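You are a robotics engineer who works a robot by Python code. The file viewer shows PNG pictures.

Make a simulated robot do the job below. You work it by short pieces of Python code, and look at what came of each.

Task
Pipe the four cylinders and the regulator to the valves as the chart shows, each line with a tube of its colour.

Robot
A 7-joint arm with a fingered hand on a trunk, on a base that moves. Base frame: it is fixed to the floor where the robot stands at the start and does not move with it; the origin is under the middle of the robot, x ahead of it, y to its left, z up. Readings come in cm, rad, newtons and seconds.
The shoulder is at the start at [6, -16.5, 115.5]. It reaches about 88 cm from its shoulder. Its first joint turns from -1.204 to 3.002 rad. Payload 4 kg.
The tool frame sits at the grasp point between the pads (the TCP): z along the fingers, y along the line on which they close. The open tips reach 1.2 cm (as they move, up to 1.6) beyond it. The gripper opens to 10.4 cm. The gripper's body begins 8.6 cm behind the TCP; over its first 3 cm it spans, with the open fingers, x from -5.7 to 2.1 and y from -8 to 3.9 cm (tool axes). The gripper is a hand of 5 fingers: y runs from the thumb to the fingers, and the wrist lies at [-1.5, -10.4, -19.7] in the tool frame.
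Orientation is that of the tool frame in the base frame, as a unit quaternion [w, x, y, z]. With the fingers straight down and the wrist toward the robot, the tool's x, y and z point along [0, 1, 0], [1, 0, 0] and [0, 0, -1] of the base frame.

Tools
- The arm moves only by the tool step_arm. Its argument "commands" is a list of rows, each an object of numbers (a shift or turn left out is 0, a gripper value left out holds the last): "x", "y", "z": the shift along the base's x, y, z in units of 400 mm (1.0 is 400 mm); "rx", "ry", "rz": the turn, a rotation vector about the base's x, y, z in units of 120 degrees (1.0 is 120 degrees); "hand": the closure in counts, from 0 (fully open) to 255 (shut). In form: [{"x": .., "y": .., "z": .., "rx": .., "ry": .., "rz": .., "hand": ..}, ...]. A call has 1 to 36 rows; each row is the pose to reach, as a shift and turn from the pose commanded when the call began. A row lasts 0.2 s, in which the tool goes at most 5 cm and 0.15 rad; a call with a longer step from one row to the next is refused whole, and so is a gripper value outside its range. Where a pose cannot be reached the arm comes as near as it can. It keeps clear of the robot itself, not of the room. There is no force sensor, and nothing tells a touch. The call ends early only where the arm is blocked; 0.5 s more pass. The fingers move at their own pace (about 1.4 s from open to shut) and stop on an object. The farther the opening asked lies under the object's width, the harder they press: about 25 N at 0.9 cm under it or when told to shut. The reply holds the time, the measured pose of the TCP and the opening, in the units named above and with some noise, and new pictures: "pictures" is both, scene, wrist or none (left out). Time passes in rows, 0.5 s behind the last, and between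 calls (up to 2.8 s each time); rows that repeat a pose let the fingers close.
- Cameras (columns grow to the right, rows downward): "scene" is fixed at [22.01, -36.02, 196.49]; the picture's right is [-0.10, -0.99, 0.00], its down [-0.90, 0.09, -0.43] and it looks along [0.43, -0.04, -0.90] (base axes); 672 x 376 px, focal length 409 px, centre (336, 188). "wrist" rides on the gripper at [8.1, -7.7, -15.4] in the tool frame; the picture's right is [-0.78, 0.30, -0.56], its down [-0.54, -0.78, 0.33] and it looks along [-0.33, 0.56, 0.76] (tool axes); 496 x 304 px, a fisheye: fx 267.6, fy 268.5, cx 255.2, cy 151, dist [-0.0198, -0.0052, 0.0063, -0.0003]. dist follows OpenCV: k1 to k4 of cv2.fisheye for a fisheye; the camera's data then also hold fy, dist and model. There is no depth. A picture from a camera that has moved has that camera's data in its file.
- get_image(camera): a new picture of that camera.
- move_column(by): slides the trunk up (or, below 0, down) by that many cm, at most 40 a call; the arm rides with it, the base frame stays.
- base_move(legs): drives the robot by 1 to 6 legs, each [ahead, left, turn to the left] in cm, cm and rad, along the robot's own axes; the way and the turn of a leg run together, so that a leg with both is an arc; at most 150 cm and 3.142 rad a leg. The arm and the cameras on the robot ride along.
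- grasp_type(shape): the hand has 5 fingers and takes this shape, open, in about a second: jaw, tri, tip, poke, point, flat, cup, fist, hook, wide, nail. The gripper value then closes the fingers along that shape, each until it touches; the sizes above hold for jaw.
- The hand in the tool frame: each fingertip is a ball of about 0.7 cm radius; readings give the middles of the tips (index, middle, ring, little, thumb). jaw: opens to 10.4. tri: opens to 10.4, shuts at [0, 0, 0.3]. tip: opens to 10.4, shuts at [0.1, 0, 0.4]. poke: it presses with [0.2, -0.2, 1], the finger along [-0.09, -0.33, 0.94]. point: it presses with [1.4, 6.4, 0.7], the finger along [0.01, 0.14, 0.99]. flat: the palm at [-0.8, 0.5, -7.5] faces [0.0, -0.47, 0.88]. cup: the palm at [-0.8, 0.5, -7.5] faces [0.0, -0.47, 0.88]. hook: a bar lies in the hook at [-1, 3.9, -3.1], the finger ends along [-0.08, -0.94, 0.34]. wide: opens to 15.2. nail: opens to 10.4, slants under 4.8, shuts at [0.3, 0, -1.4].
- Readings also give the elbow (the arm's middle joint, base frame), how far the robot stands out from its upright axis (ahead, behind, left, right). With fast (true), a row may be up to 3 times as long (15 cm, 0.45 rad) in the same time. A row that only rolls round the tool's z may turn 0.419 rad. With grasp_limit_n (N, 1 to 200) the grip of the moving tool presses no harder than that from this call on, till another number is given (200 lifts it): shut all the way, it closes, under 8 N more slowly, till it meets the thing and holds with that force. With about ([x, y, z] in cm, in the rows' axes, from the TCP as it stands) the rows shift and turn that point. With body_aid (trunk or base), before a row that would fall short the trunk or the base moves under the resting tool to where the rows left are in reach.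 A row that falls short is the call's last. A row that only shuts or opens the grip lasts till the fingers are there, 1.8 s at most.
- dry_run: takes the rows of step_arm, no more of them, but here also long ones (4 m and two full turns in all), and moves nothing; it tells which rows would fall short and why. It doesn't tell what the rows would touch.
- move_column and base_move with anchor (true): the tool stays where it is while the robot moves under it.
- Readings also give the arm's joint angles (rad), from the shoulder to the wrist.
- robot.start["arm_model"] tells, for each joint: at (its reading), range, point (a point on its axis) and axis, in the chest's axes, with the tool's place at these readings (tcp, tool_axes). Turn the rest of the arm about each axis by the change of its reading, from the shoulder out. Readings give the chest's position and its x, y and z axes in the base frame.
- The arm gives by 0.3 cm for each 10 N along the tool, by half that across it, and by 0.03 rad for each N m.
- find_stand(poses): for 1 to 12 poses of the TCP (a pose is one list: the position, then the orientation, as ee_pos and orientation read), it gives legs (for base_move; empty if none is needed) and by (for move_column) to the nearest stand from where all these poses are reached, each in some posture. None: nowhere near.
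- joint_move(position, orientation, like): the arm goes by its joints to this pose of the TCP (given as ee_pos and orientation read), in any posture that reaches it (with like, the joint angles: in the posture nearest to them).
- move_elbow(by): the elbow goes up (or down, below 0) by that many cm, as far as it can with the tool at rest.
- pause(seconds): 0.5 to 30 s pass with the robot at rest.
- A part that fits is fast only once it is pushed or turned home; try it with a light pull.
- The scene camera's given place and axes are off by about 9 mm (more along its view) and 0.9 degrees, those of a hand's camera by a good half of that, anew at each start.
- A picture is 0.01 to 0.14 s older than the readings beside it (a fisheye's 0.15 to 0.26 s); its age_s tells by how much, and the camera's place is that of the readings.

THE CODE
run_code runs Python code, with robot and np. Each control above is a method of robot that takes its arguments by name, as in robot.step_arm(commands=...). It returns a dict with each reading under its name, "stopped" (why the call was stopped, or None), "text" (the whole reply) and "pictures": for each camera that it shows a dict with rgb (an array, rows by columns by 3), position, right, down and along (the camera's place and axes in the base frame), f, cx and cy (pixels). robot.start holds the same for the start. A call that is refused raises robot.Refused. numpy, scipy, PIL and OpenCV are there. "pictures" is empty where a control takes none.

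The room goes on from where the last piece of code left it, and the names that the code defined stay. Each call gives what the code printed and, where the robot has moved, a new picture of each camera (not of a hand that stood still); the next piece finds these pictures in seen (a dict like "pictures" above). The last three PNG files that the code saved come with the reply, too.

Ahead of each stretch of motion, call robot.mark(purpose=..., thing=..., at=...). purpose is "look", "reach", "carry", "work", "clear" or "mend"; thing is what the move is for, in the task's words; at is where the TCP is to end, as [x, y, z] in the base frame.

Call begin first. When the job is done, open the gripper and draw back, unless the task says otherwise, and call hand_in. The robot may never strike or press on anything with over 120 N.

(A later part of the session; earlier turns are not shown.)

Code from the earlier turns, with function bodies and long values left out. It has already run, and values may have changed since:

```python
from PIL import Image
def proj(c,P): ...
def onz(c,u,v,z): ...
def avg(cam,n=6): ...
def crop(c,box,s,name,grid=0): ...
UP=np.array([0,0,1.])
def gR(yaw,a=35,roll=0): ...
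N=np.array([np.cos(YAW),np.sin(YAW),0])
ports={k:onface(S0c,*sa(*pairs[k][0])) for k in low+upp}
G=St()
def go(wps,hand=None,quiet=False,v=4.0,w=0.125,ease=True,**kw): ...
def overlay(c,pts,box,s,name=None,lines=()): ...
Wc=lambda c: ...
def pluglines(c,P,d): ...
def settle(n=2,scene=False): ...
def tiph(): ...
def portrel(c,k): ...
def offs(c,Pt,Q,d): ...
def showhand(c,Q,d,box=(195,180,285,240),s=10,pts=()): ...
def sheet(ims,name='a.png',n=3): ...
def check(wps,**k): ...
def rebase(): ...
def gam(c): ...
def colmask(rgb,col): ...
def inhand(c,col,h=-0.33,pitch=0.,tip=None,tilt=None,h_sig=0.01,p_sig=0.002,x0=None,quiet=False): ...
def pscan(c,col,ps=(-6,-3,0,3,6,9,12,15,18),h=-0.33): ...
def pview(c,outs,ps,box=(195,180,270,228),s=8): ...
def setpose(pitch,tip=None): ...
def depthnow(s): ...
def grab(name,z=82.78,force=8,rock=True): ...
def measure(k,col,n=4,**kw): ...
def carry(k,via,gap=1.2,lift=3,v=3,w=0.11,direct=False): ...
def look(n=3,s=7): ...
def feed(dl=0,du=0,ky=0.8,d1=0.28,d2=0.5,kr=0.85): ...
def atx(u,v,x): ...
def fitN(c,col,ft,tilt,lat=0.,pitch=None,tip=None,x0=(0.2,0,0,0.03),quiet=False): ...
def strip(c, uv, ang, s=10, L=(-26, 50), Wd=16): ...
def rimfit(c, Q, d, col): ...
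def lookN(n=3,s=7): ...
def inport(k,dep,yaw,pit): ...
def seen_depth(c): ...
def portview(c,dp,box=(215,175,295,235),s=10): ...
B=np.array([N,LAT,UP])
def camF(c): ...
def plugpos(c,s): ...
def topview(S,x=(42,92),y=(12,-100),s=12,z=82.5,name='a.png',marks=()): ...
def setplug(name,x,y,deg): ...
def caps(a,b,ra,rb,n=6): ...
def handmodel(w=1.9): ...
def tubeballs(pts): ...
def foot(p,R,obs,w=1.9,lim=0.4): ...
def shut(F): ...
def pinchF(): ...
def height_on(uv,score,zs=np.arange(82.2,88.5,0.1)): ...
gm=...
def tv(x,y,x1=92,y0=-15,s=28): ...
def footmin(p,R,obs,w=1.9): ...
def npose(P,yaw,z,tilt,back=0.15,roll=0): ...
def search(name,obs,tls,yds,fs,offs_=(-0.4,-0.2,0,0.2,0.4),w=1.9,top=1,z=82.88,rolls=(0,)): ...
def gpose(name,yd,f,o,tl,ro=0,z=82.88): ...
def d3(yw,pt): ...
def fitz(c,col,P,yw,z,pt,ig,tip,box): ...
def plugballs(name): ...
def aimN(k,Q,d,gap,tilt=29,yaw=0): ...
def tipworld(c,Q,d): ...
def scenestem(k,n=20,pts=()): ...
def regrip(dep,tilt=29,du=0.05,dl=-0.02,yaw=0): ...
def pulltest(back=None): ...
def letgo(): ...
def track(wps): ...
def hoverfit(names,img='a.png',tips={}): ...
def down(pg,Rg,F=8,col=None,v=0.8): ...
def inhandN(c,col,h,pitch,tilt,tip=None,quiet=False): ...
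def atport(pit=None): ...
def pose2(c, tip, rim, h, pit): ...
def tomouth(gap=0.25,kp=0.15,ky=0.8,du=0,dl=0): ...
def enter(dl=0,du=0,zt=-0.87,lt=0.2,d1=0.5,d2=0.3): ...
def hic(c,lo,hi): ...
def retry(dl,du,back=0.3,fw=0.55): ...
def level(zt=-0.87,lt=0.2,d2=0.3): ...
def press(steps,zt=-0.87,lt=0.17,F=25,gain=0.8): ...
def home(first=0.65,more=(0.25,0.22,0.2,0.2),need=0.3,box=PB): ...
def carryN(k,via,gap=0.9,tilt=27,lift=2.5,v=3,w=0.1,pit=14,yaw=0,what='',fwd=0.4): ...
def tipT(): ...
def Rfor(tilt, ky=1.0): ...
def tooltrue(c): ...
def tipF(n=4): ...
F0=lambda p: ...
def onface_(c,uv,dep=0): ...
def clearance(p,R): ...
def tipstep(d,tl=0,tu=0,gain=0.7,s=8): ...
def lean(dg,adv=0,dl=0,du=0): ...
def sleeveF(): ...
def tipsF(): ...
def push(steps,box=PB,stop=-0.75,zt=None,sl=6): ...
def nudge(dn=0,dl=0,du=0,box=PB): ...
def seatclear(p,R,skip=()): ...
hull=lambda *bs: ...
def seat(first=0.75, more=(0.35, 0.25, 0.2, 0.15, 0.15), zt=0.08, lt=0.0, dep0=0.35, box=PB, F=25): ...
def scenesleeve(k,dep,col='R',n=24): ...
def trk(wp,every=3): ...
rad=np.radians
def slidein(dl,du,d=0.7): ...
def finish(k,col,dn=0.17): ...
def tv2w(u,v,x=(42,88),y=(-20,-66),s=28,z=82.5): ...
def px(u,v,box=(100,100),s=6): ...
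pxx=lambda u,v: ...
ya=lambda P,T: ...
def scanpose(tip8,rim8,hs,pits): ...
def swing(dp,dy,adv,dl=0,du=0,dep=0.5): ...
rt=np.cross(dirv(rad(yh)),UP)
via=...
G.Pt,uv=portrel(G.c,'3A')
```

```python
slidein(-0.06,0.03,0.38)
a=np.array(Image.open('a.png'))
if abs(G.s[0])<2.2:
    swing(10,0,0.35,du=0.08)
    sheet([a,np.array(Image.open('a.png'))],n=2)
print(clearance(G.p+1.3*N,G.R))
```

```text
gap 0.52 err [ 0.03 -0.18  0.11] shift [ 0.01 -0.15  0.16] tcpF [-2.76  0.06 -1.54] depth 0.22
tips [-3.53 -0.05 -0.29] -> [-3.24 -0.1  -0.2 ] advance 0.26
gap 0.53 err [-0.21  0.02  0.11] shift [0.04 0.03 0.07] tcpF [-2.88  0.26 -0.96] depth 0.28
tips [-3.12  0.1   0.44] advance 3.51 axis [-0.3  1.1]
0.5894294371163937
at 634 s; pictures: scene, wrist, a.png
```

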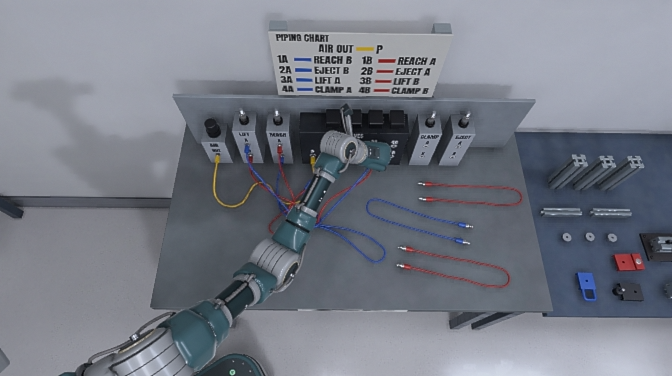

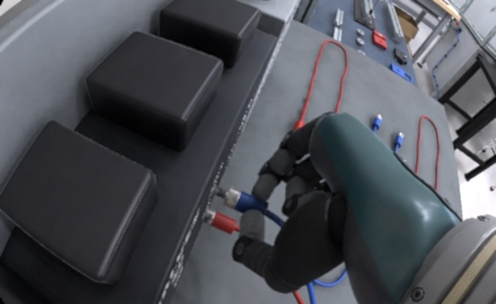

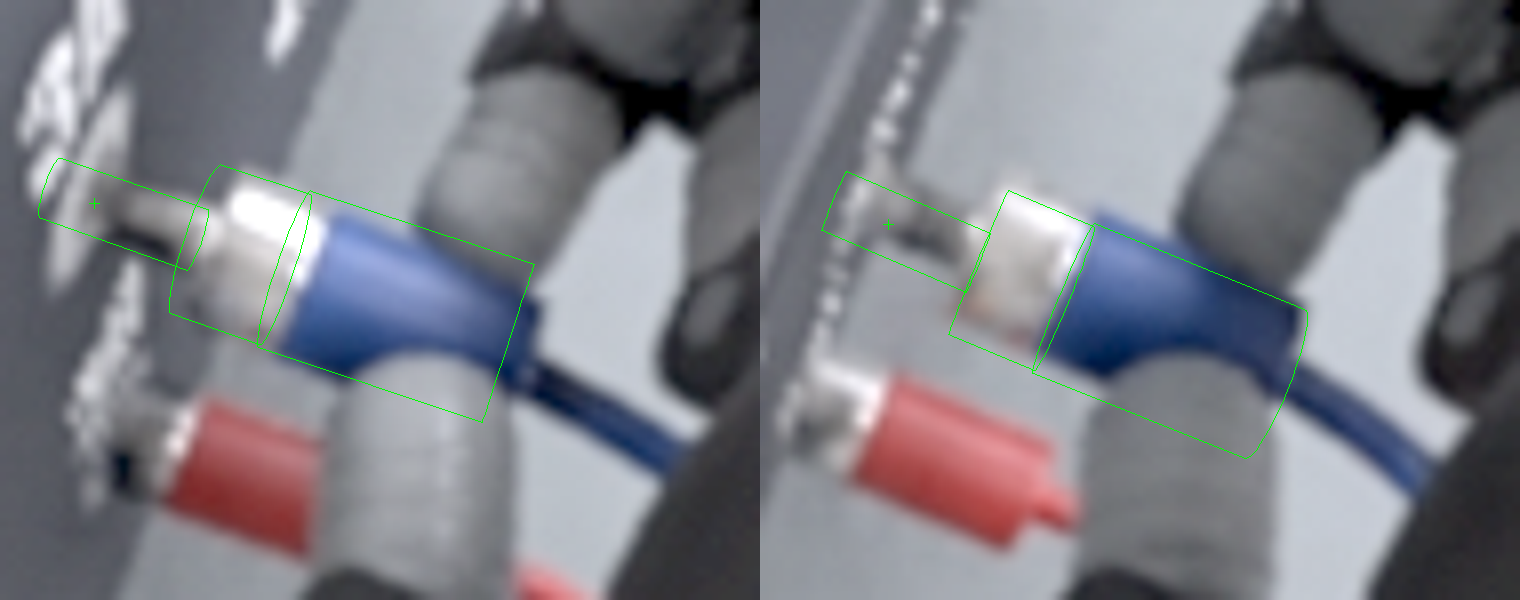

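```python
ims=seat(first=0.75,more=(0.4,0.25,0.15),zt=0.45,lt=0.12,dep0=0.38)
```

```text
gap 0.51 err [-0.23 -0.06  0.13] shift [ 1.76  0.75 -1.43] tcpF [-2.14  0.19 -0.93] depth 0.9
   depth 0.55 tips [-2.38  0.03  0.47]
gap 0.5 err [-0.45  0.01  0.01] shift [ 3.7   1.81 -1.45] tcpF [-1.96  0.31 -1.06] depth 0.94
   depth 0.76 tips [-2.2   0.15  0.34]
gap 0.5 err [-0.31  0.01  0.08] shift [ 4.14  2.03 -0.41] tcpF [-1.57  0.28 -0.93] depth 1.3
   depth 1.12 tips [-1.81  0.13  0.47]
gap 0.5 err [-0.4   0.05 -0.01] shift [4.05 1.95 0.25] tcpF [-1.52  0.33 -1.03] depth 1.36
   depth 1.22 tips [-1.75  0.17  0.37]
at 640 s; pictures: scene, wrist, a.png
```

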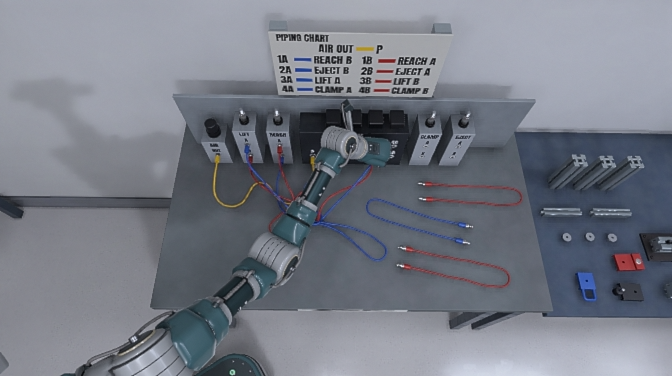

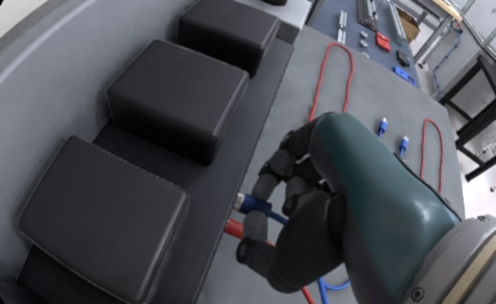

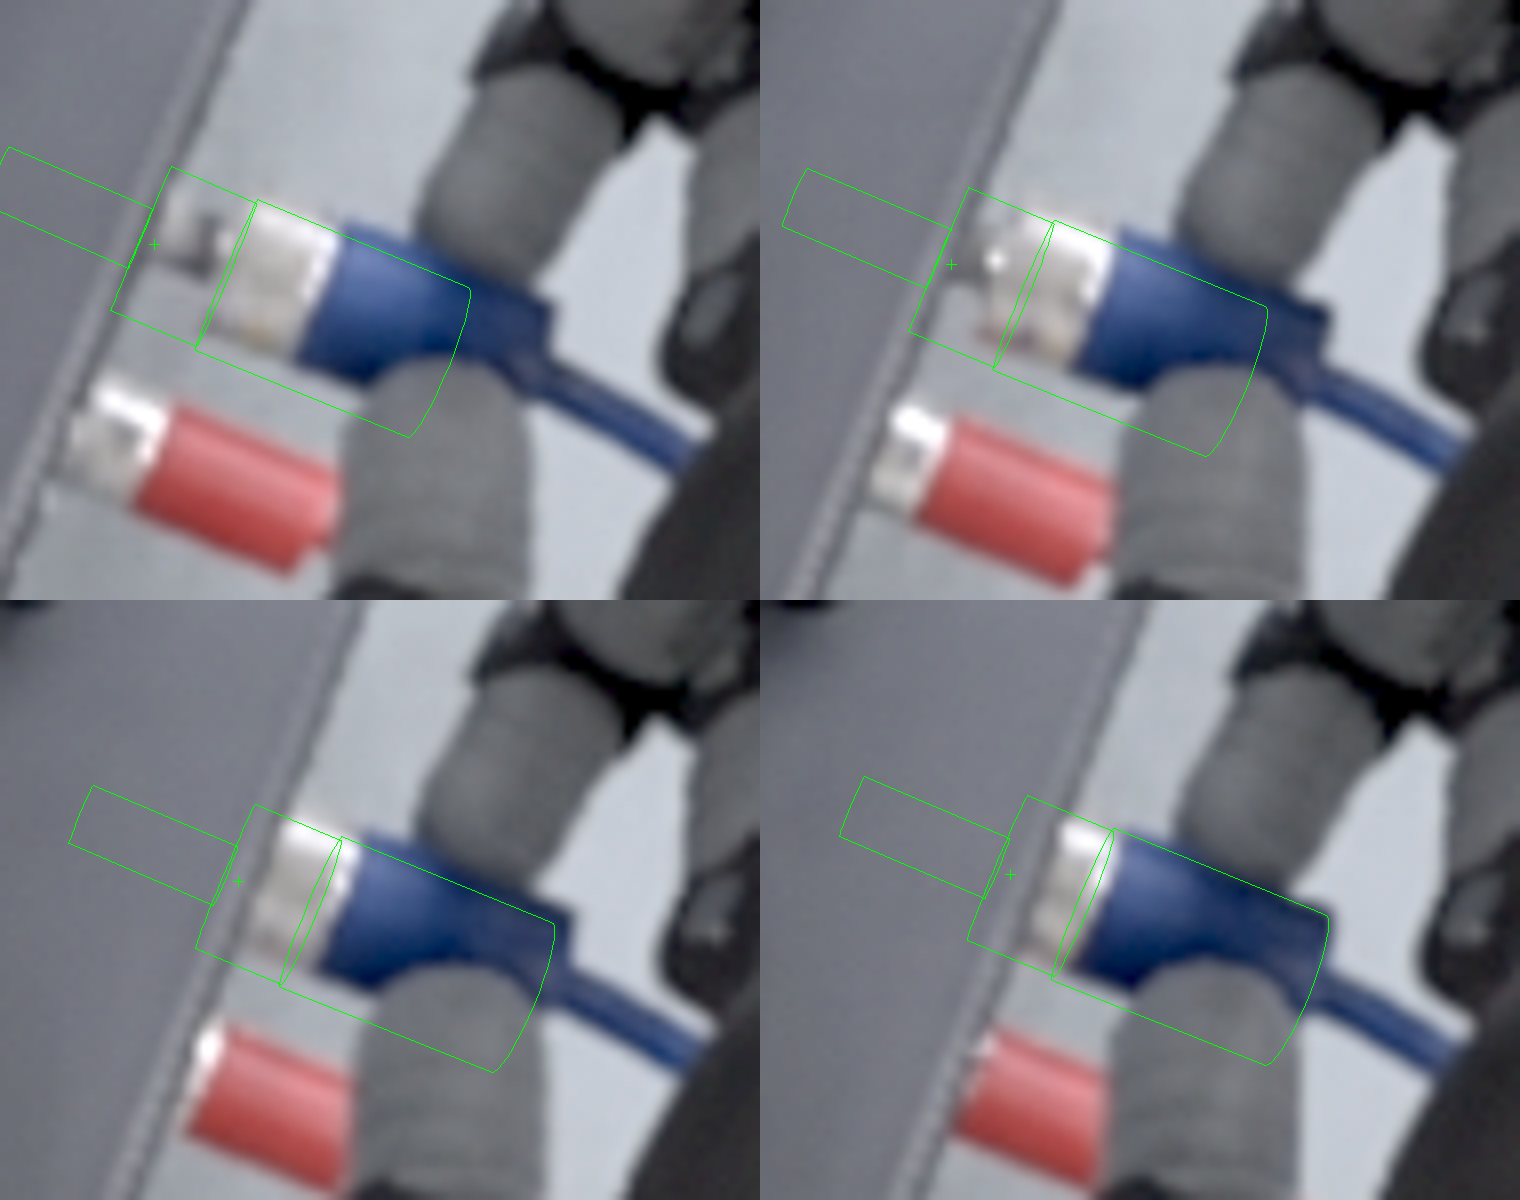

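```python
finish('3A','B',dn=0.22)
S=avg('scene',30)
topview(S,x=(38,88),y=(-12,-98),s=17,name='b.png')
```

```text
gap 0.48 err [-0.31  0.15 -0.03] shift [5.95 2.91 0.35] tcpF [-1.2   0.43 -1.05] depth 1.54
   advance 0.84 tips [-1.44  0.27  0.35] [0.4, 0.89, -1.21] [-0.02, -1.29, -1.54]
gap 0.38 err [ 0.1  -0.08 -0.03] shift [4.28 1.36 1.29] tcpF [-1.61  0.19 -1.05] depth 1.25
plug moved under the pull -0.06
{'AIR': 'Y', '1B': 'R', 'P': 'Y', 'RB': 'B', '1A': 'B', 'RA': 'R', '3B': 'R', 'LB': 'R', 'LA': 'B', '3A': 'B'}
at 643 s; pictures: scene, wrist, a.png, b.png
```

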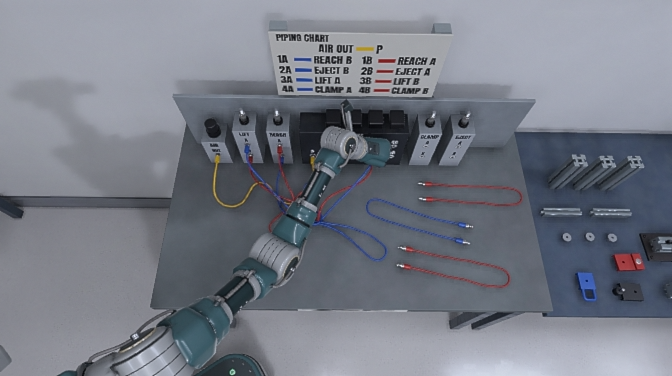

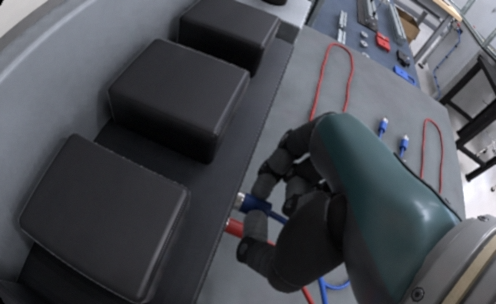

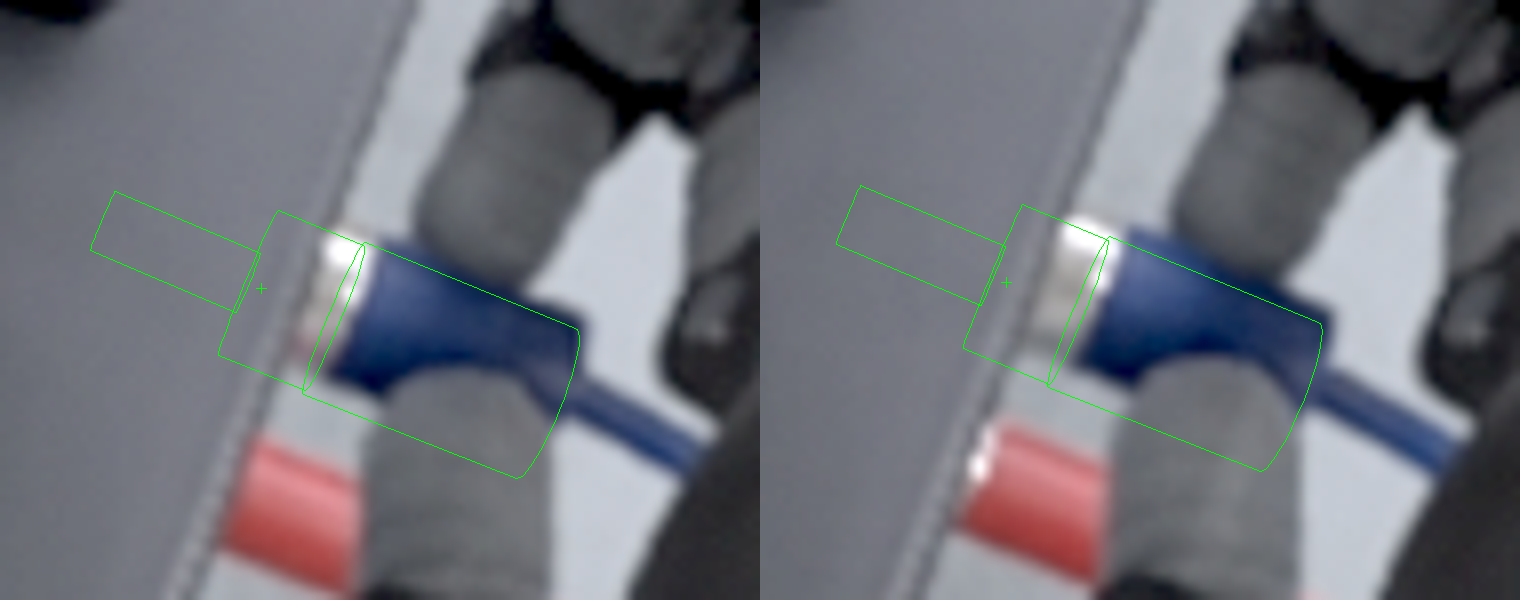

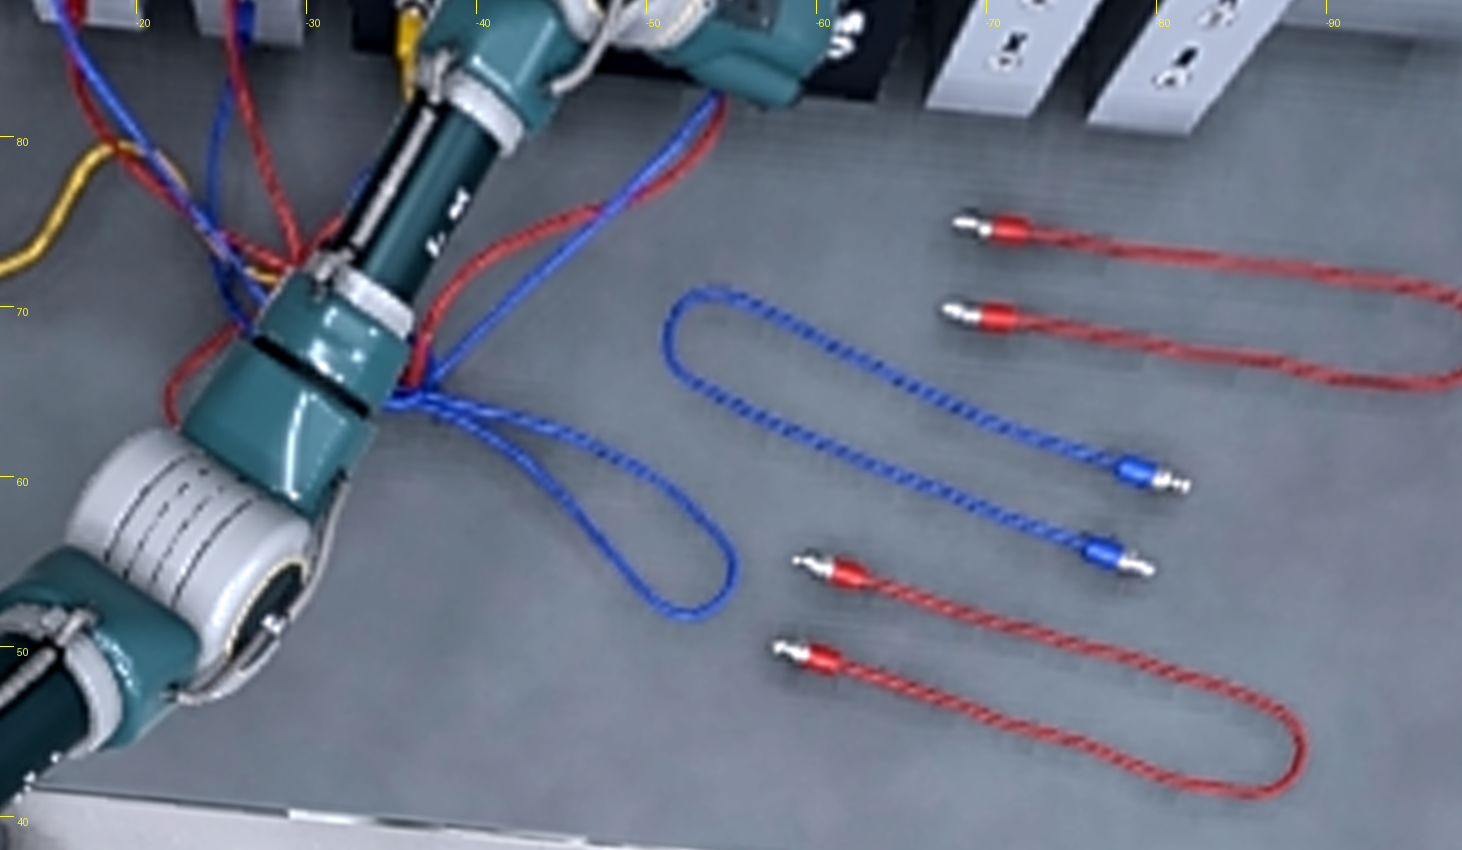

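```python
c=settle(12);cc=Wc(c);G.c=c
def seatedview(c,ks,box,s=10,dp=1.44):
    cc=Wc(c);ls=[]
    for k in ks:ls+=pluglines(cc,*inport(k,dp,0,0))
    return np.array(overlay(gm(c,220),[proj(cc,ports[k]) for k in ks],box,s,None,ls))
Image.fromarray(seatedview(c,['3A','3B'],(205,175,290,250),12)).save('a.png');print(G.r['finger_gap'],tipsF(),B@(np.array(G.r['ee_pos'])-G.p))
```

```text
0.43 [-1.87  0.03  0.34] [ 0.07 -0.09 -0.04]
at 643 s; pictures: scene, wrist, a.png
```

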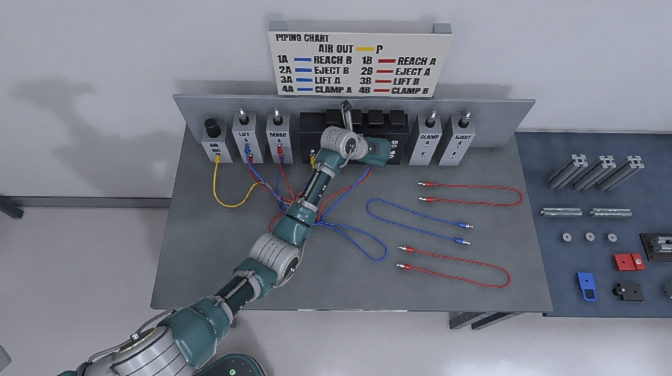

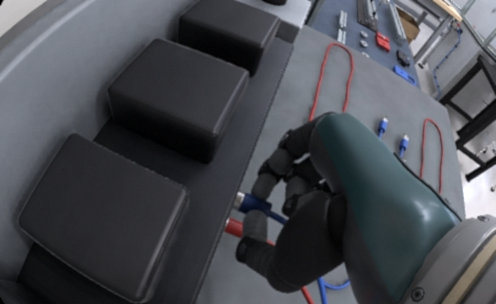

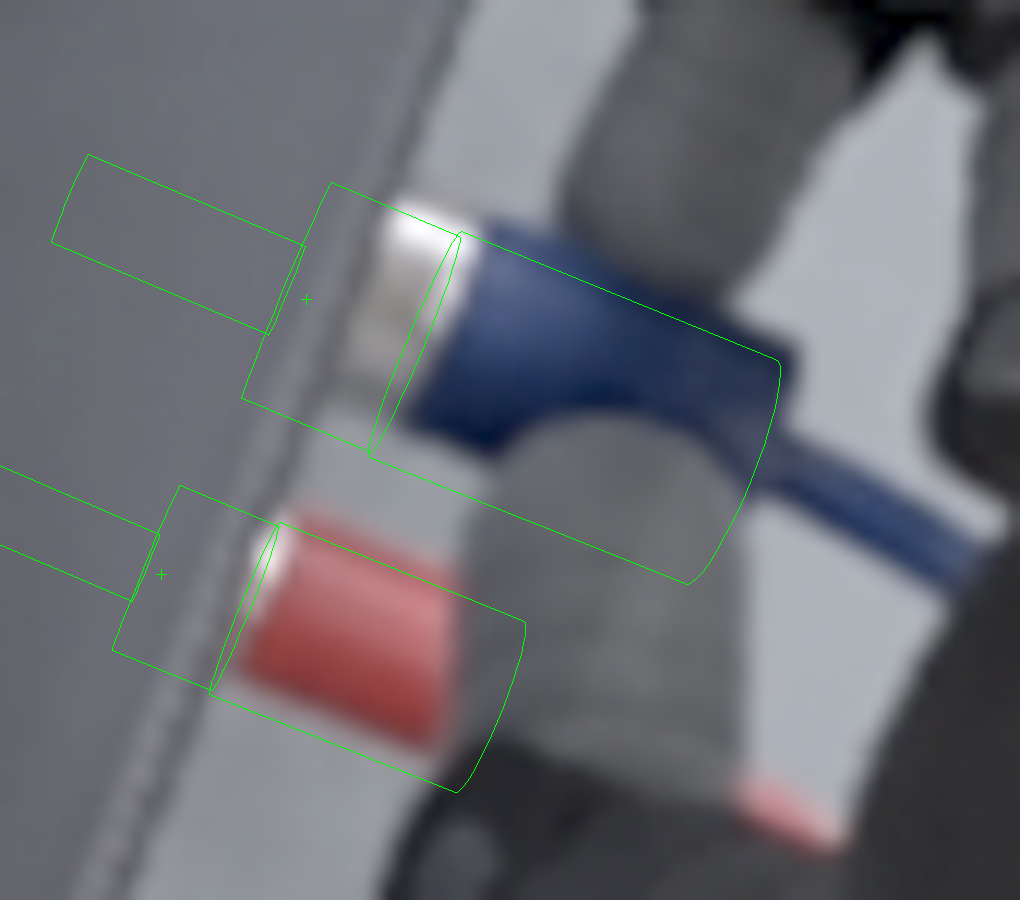

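```python
robot.mark(purpose='work',thing='light pull on tube plug in port 3A',at=(G.p-0.4*N).tolist())
go([(G.p-0.4*N,G.R)],v=0.4,quiet=True,ease=False)
c=settle(8);G.c=c
Image.fromarray(seatedview(c,['3A','3B'],(205,175,290,250),12)).save('a.png');print(G.r['finger_gap'],tipsF(),B@(np.array(G.r['ee_pos'])-G.p))
```

```text
0.41 [-1.88 -0.04  0.3 ] [ 0.47 -0.16 -0.08]
at 644 s; pictures: scene, wrist, a.png
```

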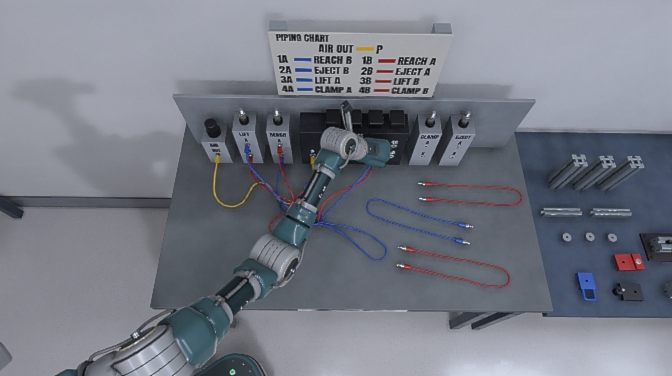

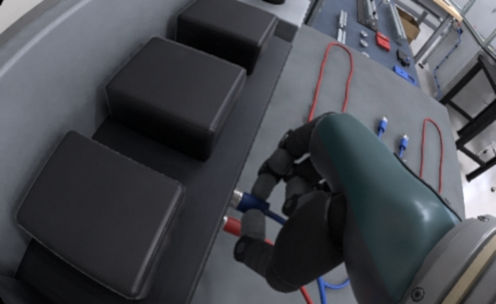

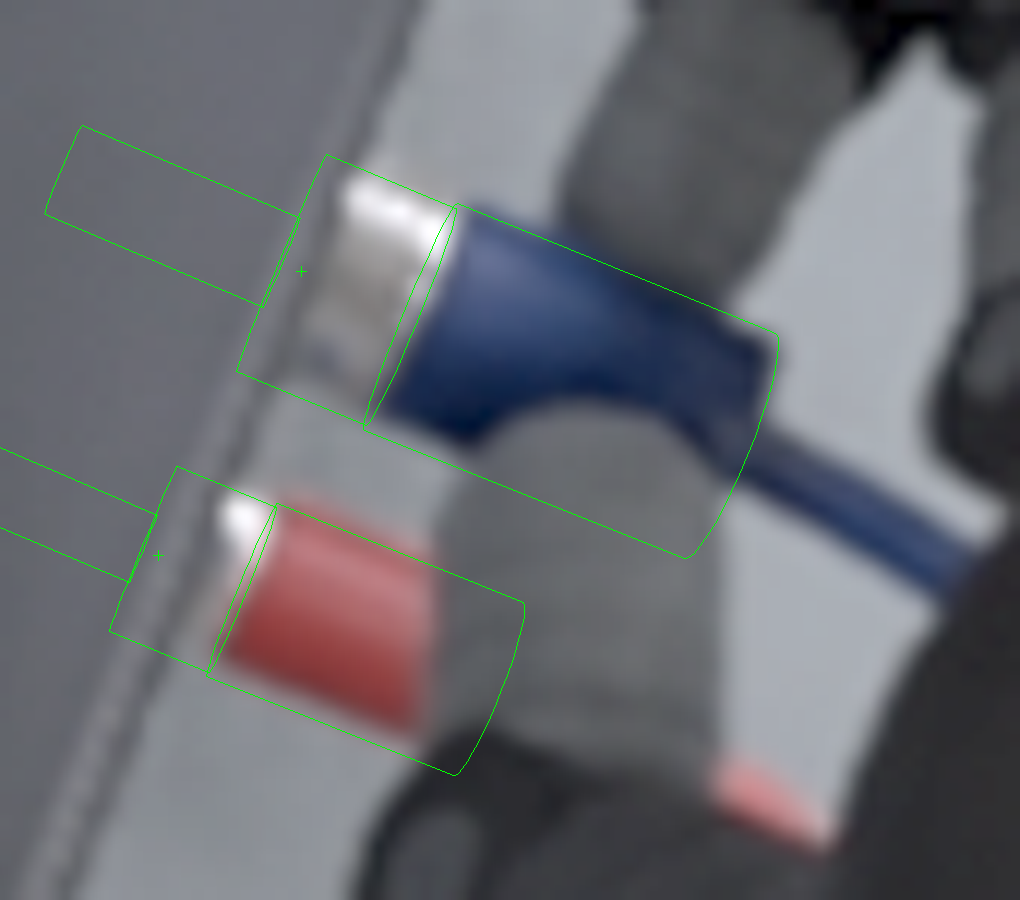

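```python
p0=np.array(G.r['ee_pos'])
pv=np.array([56.5,-50.,89.]);Rv=gR(rad(50),12)
wp=[(p0+[0,0,2.4]-1.4*N,G.R,1.5),(np.array([72,-54,95.]),gR(rad(5),18)),(np.array([60,-51,92.]),gR(rad(40),13)),(pv,Rv)]
if check(wp):
    trk(wp,4)
    letgo()
    robot.mark(purpose='mend',thing='spare blue tube, caught in the line from LIFT A',at=[56,-50,81.5])
    go(wp)
    c=settle(8);G.c=c;cc=Wc(c)
    Image.fromarray(np.array(crop(gm(c,200),(0,60,330,304),4,None))).save('a.png')
    S=avg('scene',30);topview(S,x=(42,88),y=(-12,-62),s=26,name='b.png')
```

```text
12 rows, clearance 1.5 every row is in reach
0 [ 0.46  0.82  0.84  0.93 -0.33 -1.26  1.21] [ 47.4 -24.8 104.7] 0.0
4 [ 0.14  0.69  1.14  1.4  -0.08 -1.42  0.81] [ 40.2 -25.5  99.1] 0.0
8 [-0.15  0.54  1.4   1.65  0.36 -1.46  0.27] [ 31.1 -25.6  95.8] 0.0
11 [-0.27  0.43  1.5   1.68  0.61 -1.43 -0.03] [ 26.  -24.8  94.8] 0.0
t 649.3 pos [56.61, -49.87, 89.05] gap 2.31 stopped None q [-0.276, 0.421, 1.503, 1.7, 0.609, -1.44, -0.028] elbow [26.3, -24.54, 94.6] chestz 123.59
  err [0.11 0.13 0.05] 0.006
at 650 s; pictures: scene, wrist, a.png, b.png
```

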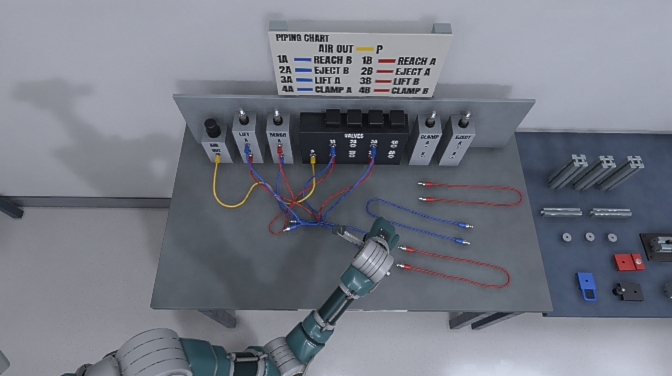

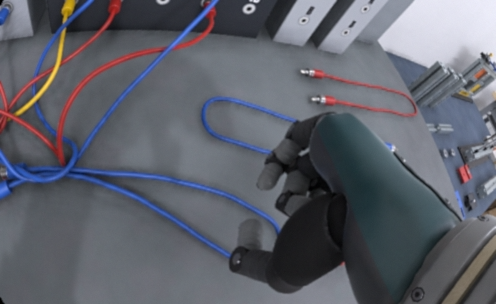

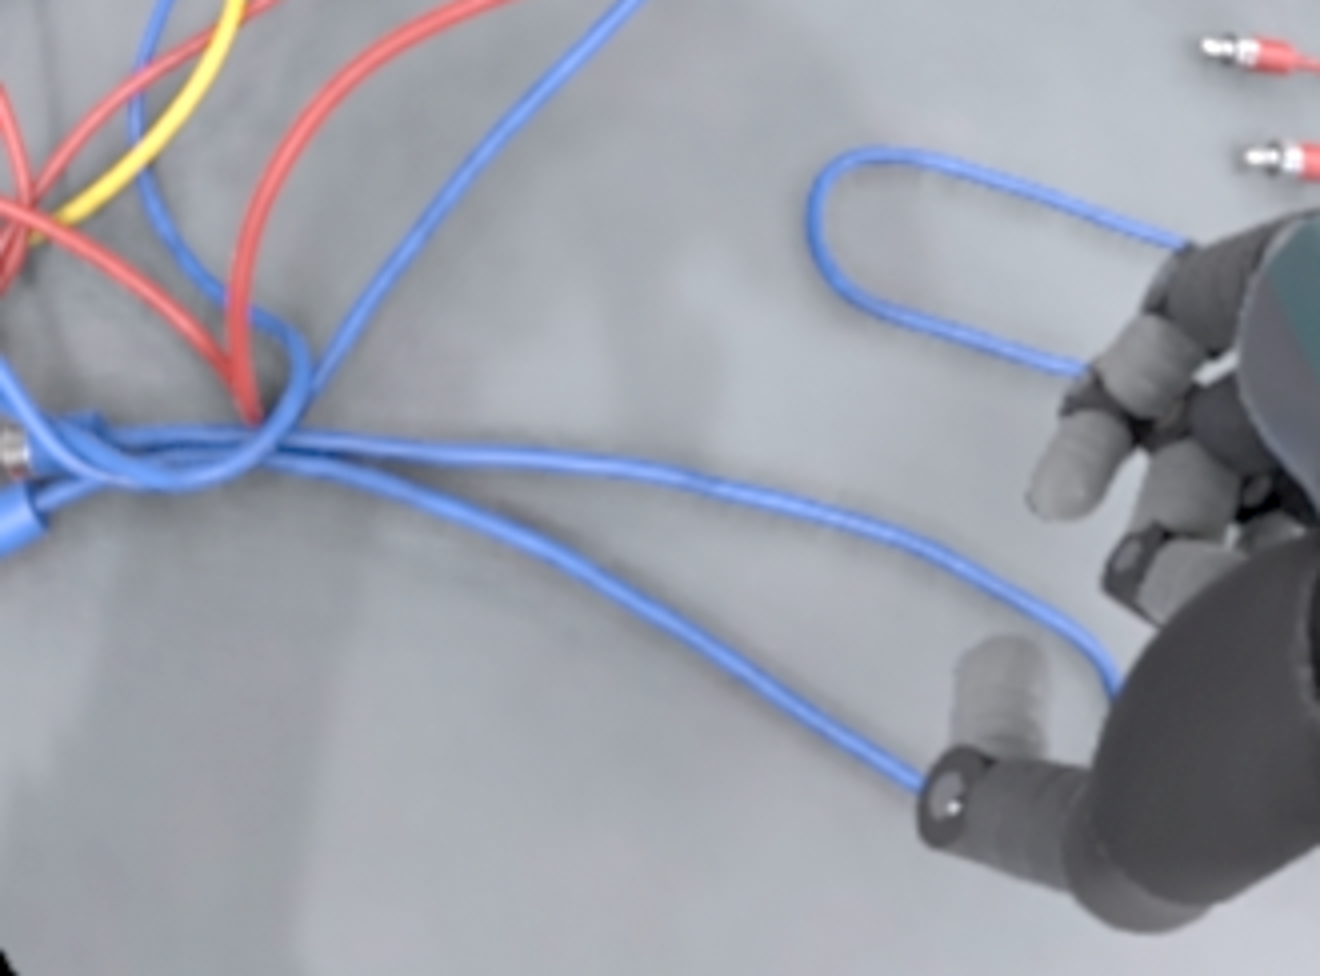

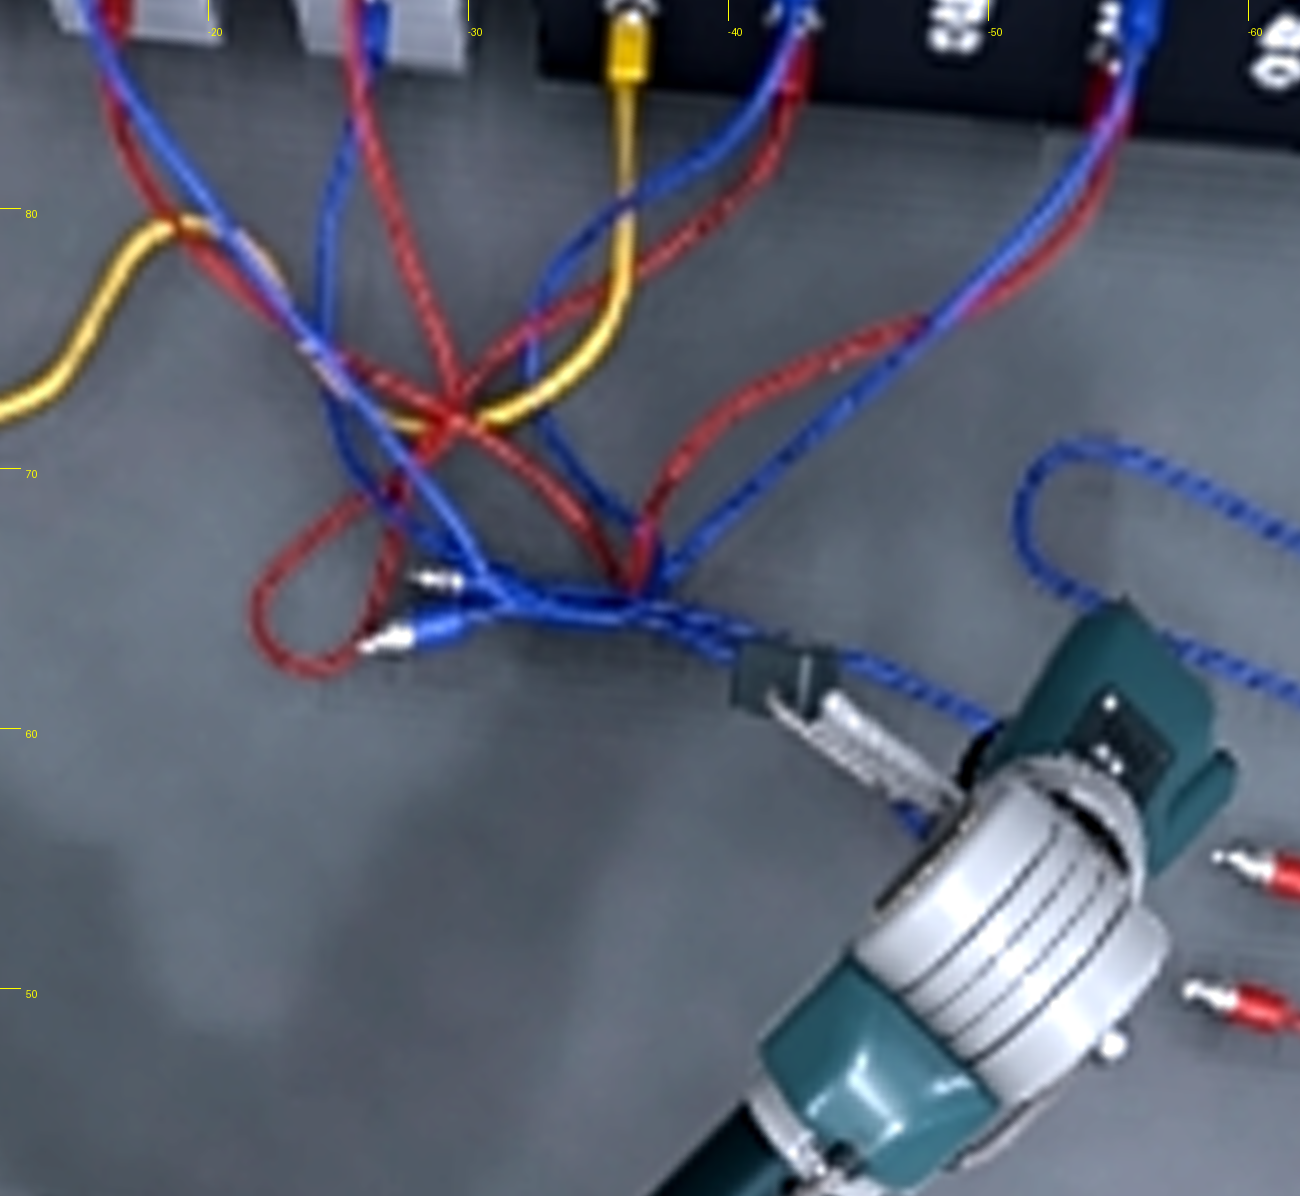

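```python
pq=lambda u,v:px(u,v,(0,60),4)
nl=[onz(cc,*pq(u,v),82.25) for u,v in[(560,558),(700,645),(820,722),(915,782)]];print(np.round(nl,2))
dl_=(nl[1]-nl[3]);dl_/=np.linalg.norm(dl_);yt=np.arctan2(dl_[1],dl_[0]);TP=nl[3]-0.3*dl_;print(TP,np.degrees(yt))
pg,Rg=npose(TP,yt,82.7,10,0)
wpd=[(pg,Rg),(pg+[-2,-2,2],Rg),(np.array([45,-56,86.]),Rg),(np.array([35.5,-62,87.]),gR(rad(42),10))]
print(check(wpd));trk(wpd,4)
robot.mark(purpose='mend',thing='spare blue tube, caught in the line from LIFT A',at=pg.tolist())
go([(pg+[0,0,3],Rg,2.5),(pg+[0,0,1.3],Rg,1.5)]);c=settle(4);cc=Wc(c)
overlay(gm(c,200),[proj(cc,TP)],(185,135,315,265),7,'a.png',[[proj(cc,TP+t*dl_) for t in np.linspace(-3,4,8)]])
```

```text
[[ 60.77 -42.94  82.25]
 [ 58.12 -45.63  82.25]
 [ 55.73 -47.81  82.25]
 [ 53.75 -49.51  82.25]]
[ 53.53 -49.71  82.25] 41.60264402521334
10 rows, clearance 23.7 every row is in reach
True
0 [-0.27  0.4   1.49  1.68  0.59 -1.41 -0.03] [ 25.7 -24.1  94.3] 0.0
4 [-0.35  0.31  1.61  1.65  0.6  -1.32 -0.07] [ 21.7 -22.9  93.9] 0.0
8 [-0.57  0.35  1.87  1.43  0.85 -1.35 -0.33] [ 16.7 -26.9  97.6] 0.0
9 [-0.58  0.36  1.89  1.4   0.87 -1.35 -0.35] [ 16.4 -27.3  98. ] 0.0
t 651.4 pos [53.57, -49.59, 82.61] gap 2.31 stopped None q [-0.257, 0.265, 1.484, 1.71, 0.475, -1.286, 0.019] elbow [23.93, -20.26, 92.01] chestz 123.59
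  err [-0.07  0.13  0.07] 0.005
at 652 s; pictures: scene, wrist, a.png
```

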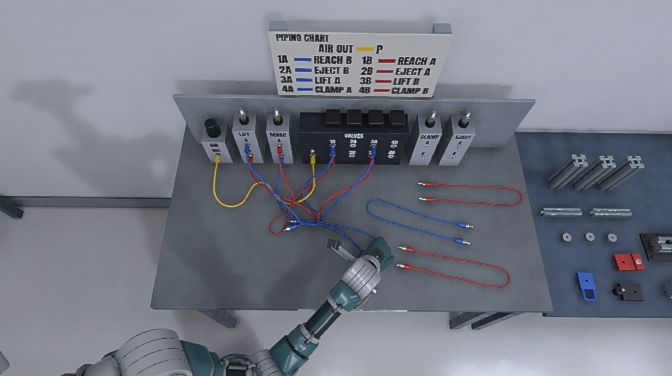

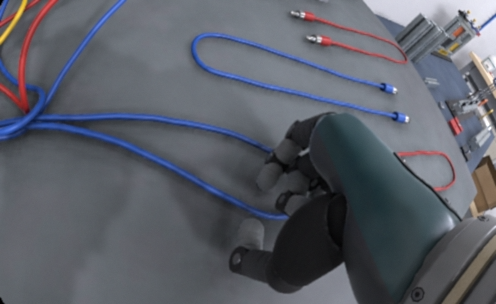

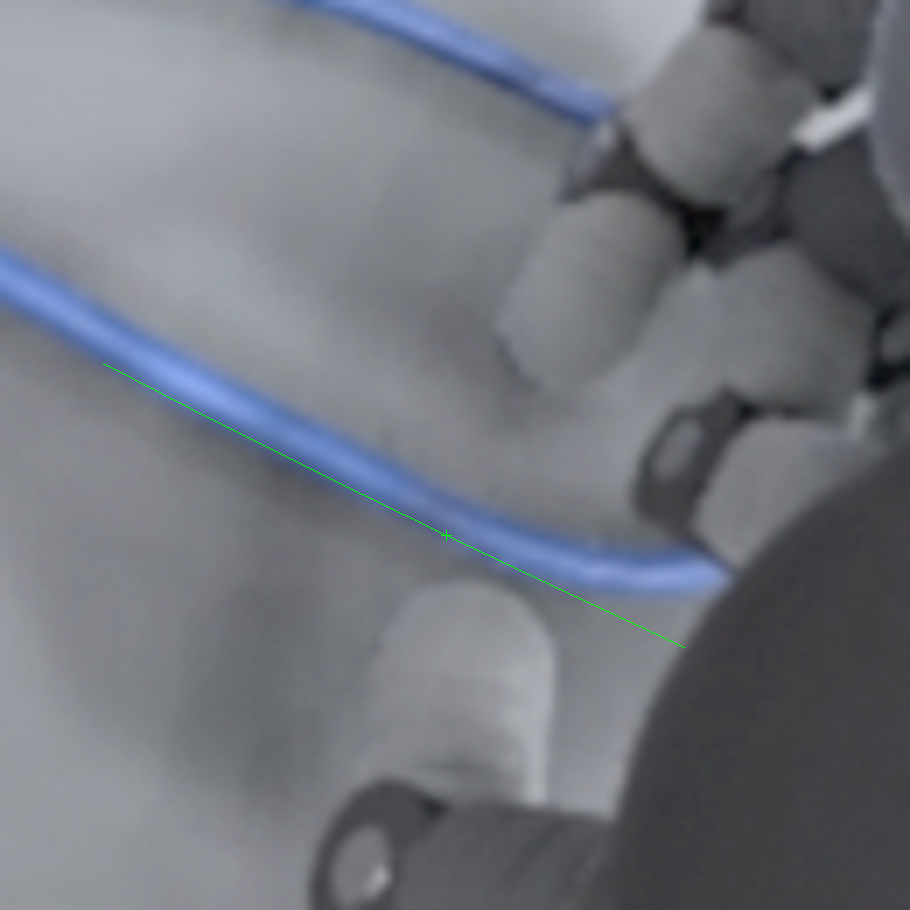

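```python
TP2=TP+2.0*dl_+0.15*np.cross(dl_,UP)
pg,Rg=npose(TP2,yt,82.62,10,0)
go([(pg+[0,0,0.6],Rg,1.4),(pg,Rg,0.6)],quiet=True);print(tiph(),np.array(G.r['ee_pos'])-G.p)
shut(15);print(G.r['finger_gap'])
robot.mark(purpose='mend',thing='spare blue tube, drawn out from under the finished lines',at=[36,-62,86])
go([(G.p-1.0*dl_+[0,0,1.5],Rg,1.2),(np.array([47.5,-54.5,85.5]),Rg,2)])
c=settle(3);print(G.r['finger_gap'])
Image.fromarray(np.array(crop(gm(c,200),(0,60,330,304),4,None))).save('a.png')
```

```text
[82.7, 82.8] [-0.    0.14  0.12]
1.21
t 656.3 pos [47.49, -54.25, 85.52] gap 0.0 stopped None q [-0.384, 0.307, 1.639, 1.669, 0.635, -1.337, -0.073] elbow [20.83, -23.65, 94.06] chestz 123.56
  err [-0.01  0.25  0.02] 0.005
0.0
at 657 s; pictures: scene, wrist, a.png
```

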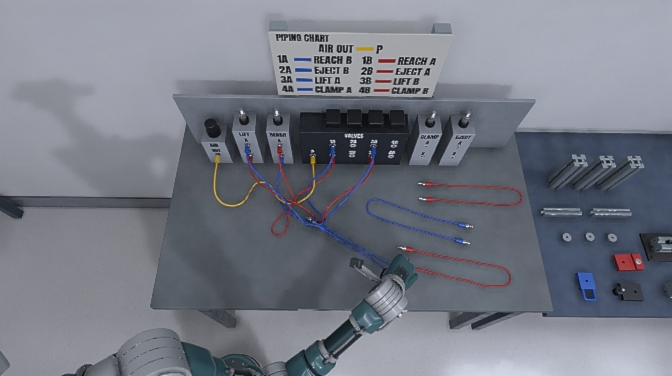

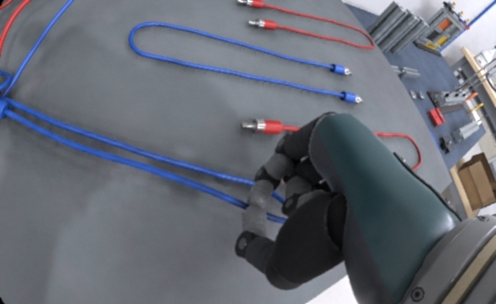

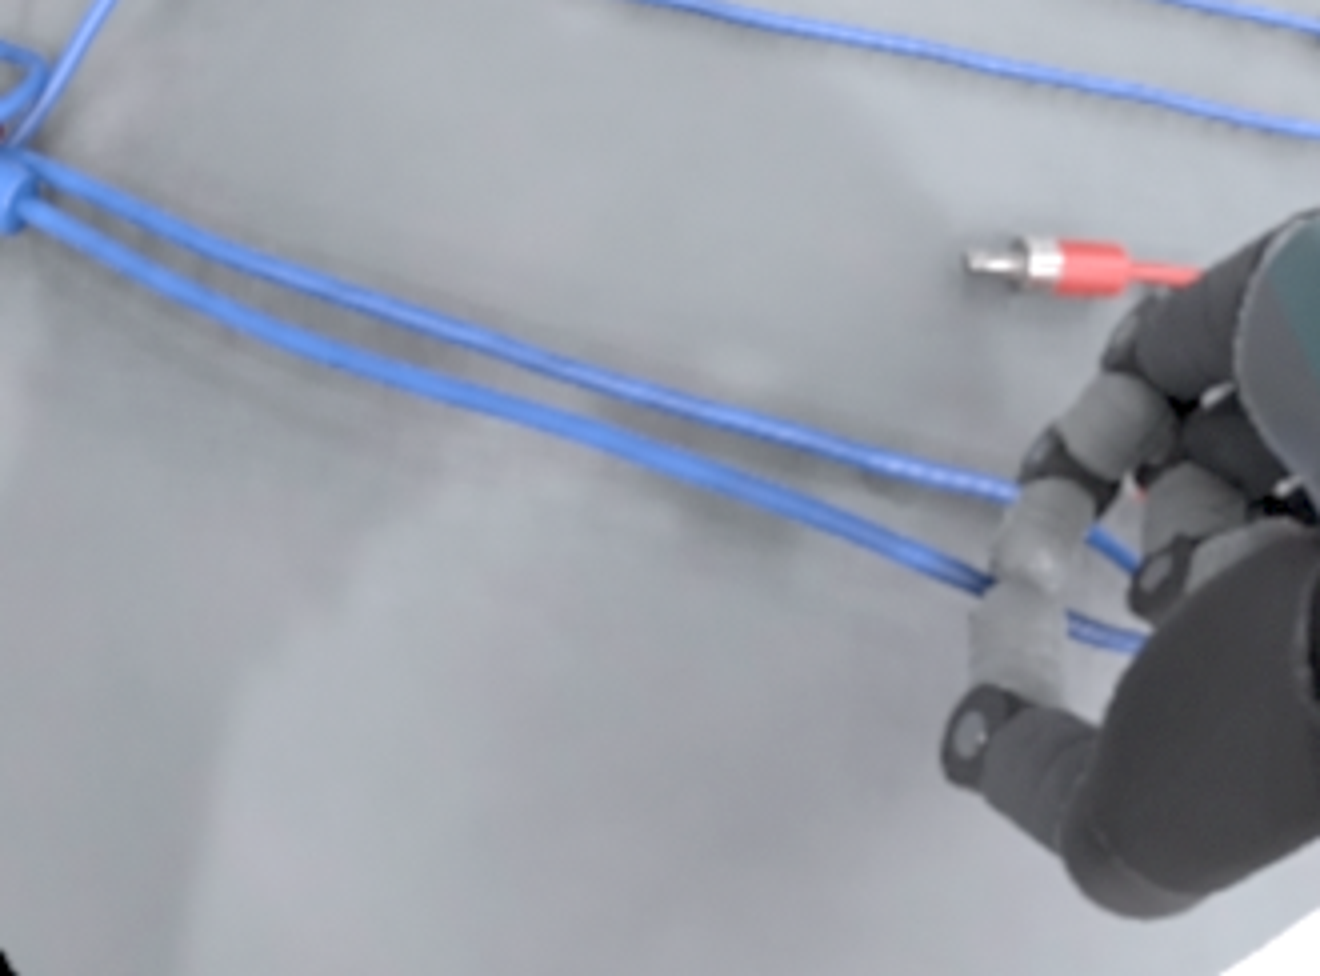

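```python
wpd=[(np.array([35.5,-59.5,86.5]),gR(rad(38),10),2.0)]
if check(wpd):go(wpd)
c=settle(3);print(G.r['finger_gap'])
Image.fromarray(np.array(crop(gm(c,200),(0,60,330,304),4,None))).save('a.png')
S=avg('scene',16);topview(S,x=(30,76),y=(-20,-72),s=24,name='b.png')
```

```text
9 rows, clearance 32.6 every row is in reach
t 659.5 pos [35.55, -59.42, 86.58] gap 0.0 stopped None q [-0.545, 0.265, 1.869, 1.555, 0.815, -1.351, -0.239] elbow [15.71, -24.83, 96.33] chestz 123.58
  err [0.05 0.08 0.08] 0.005
0.0
at 660 s; pictures: scene, wrist, a.png, b.png
```

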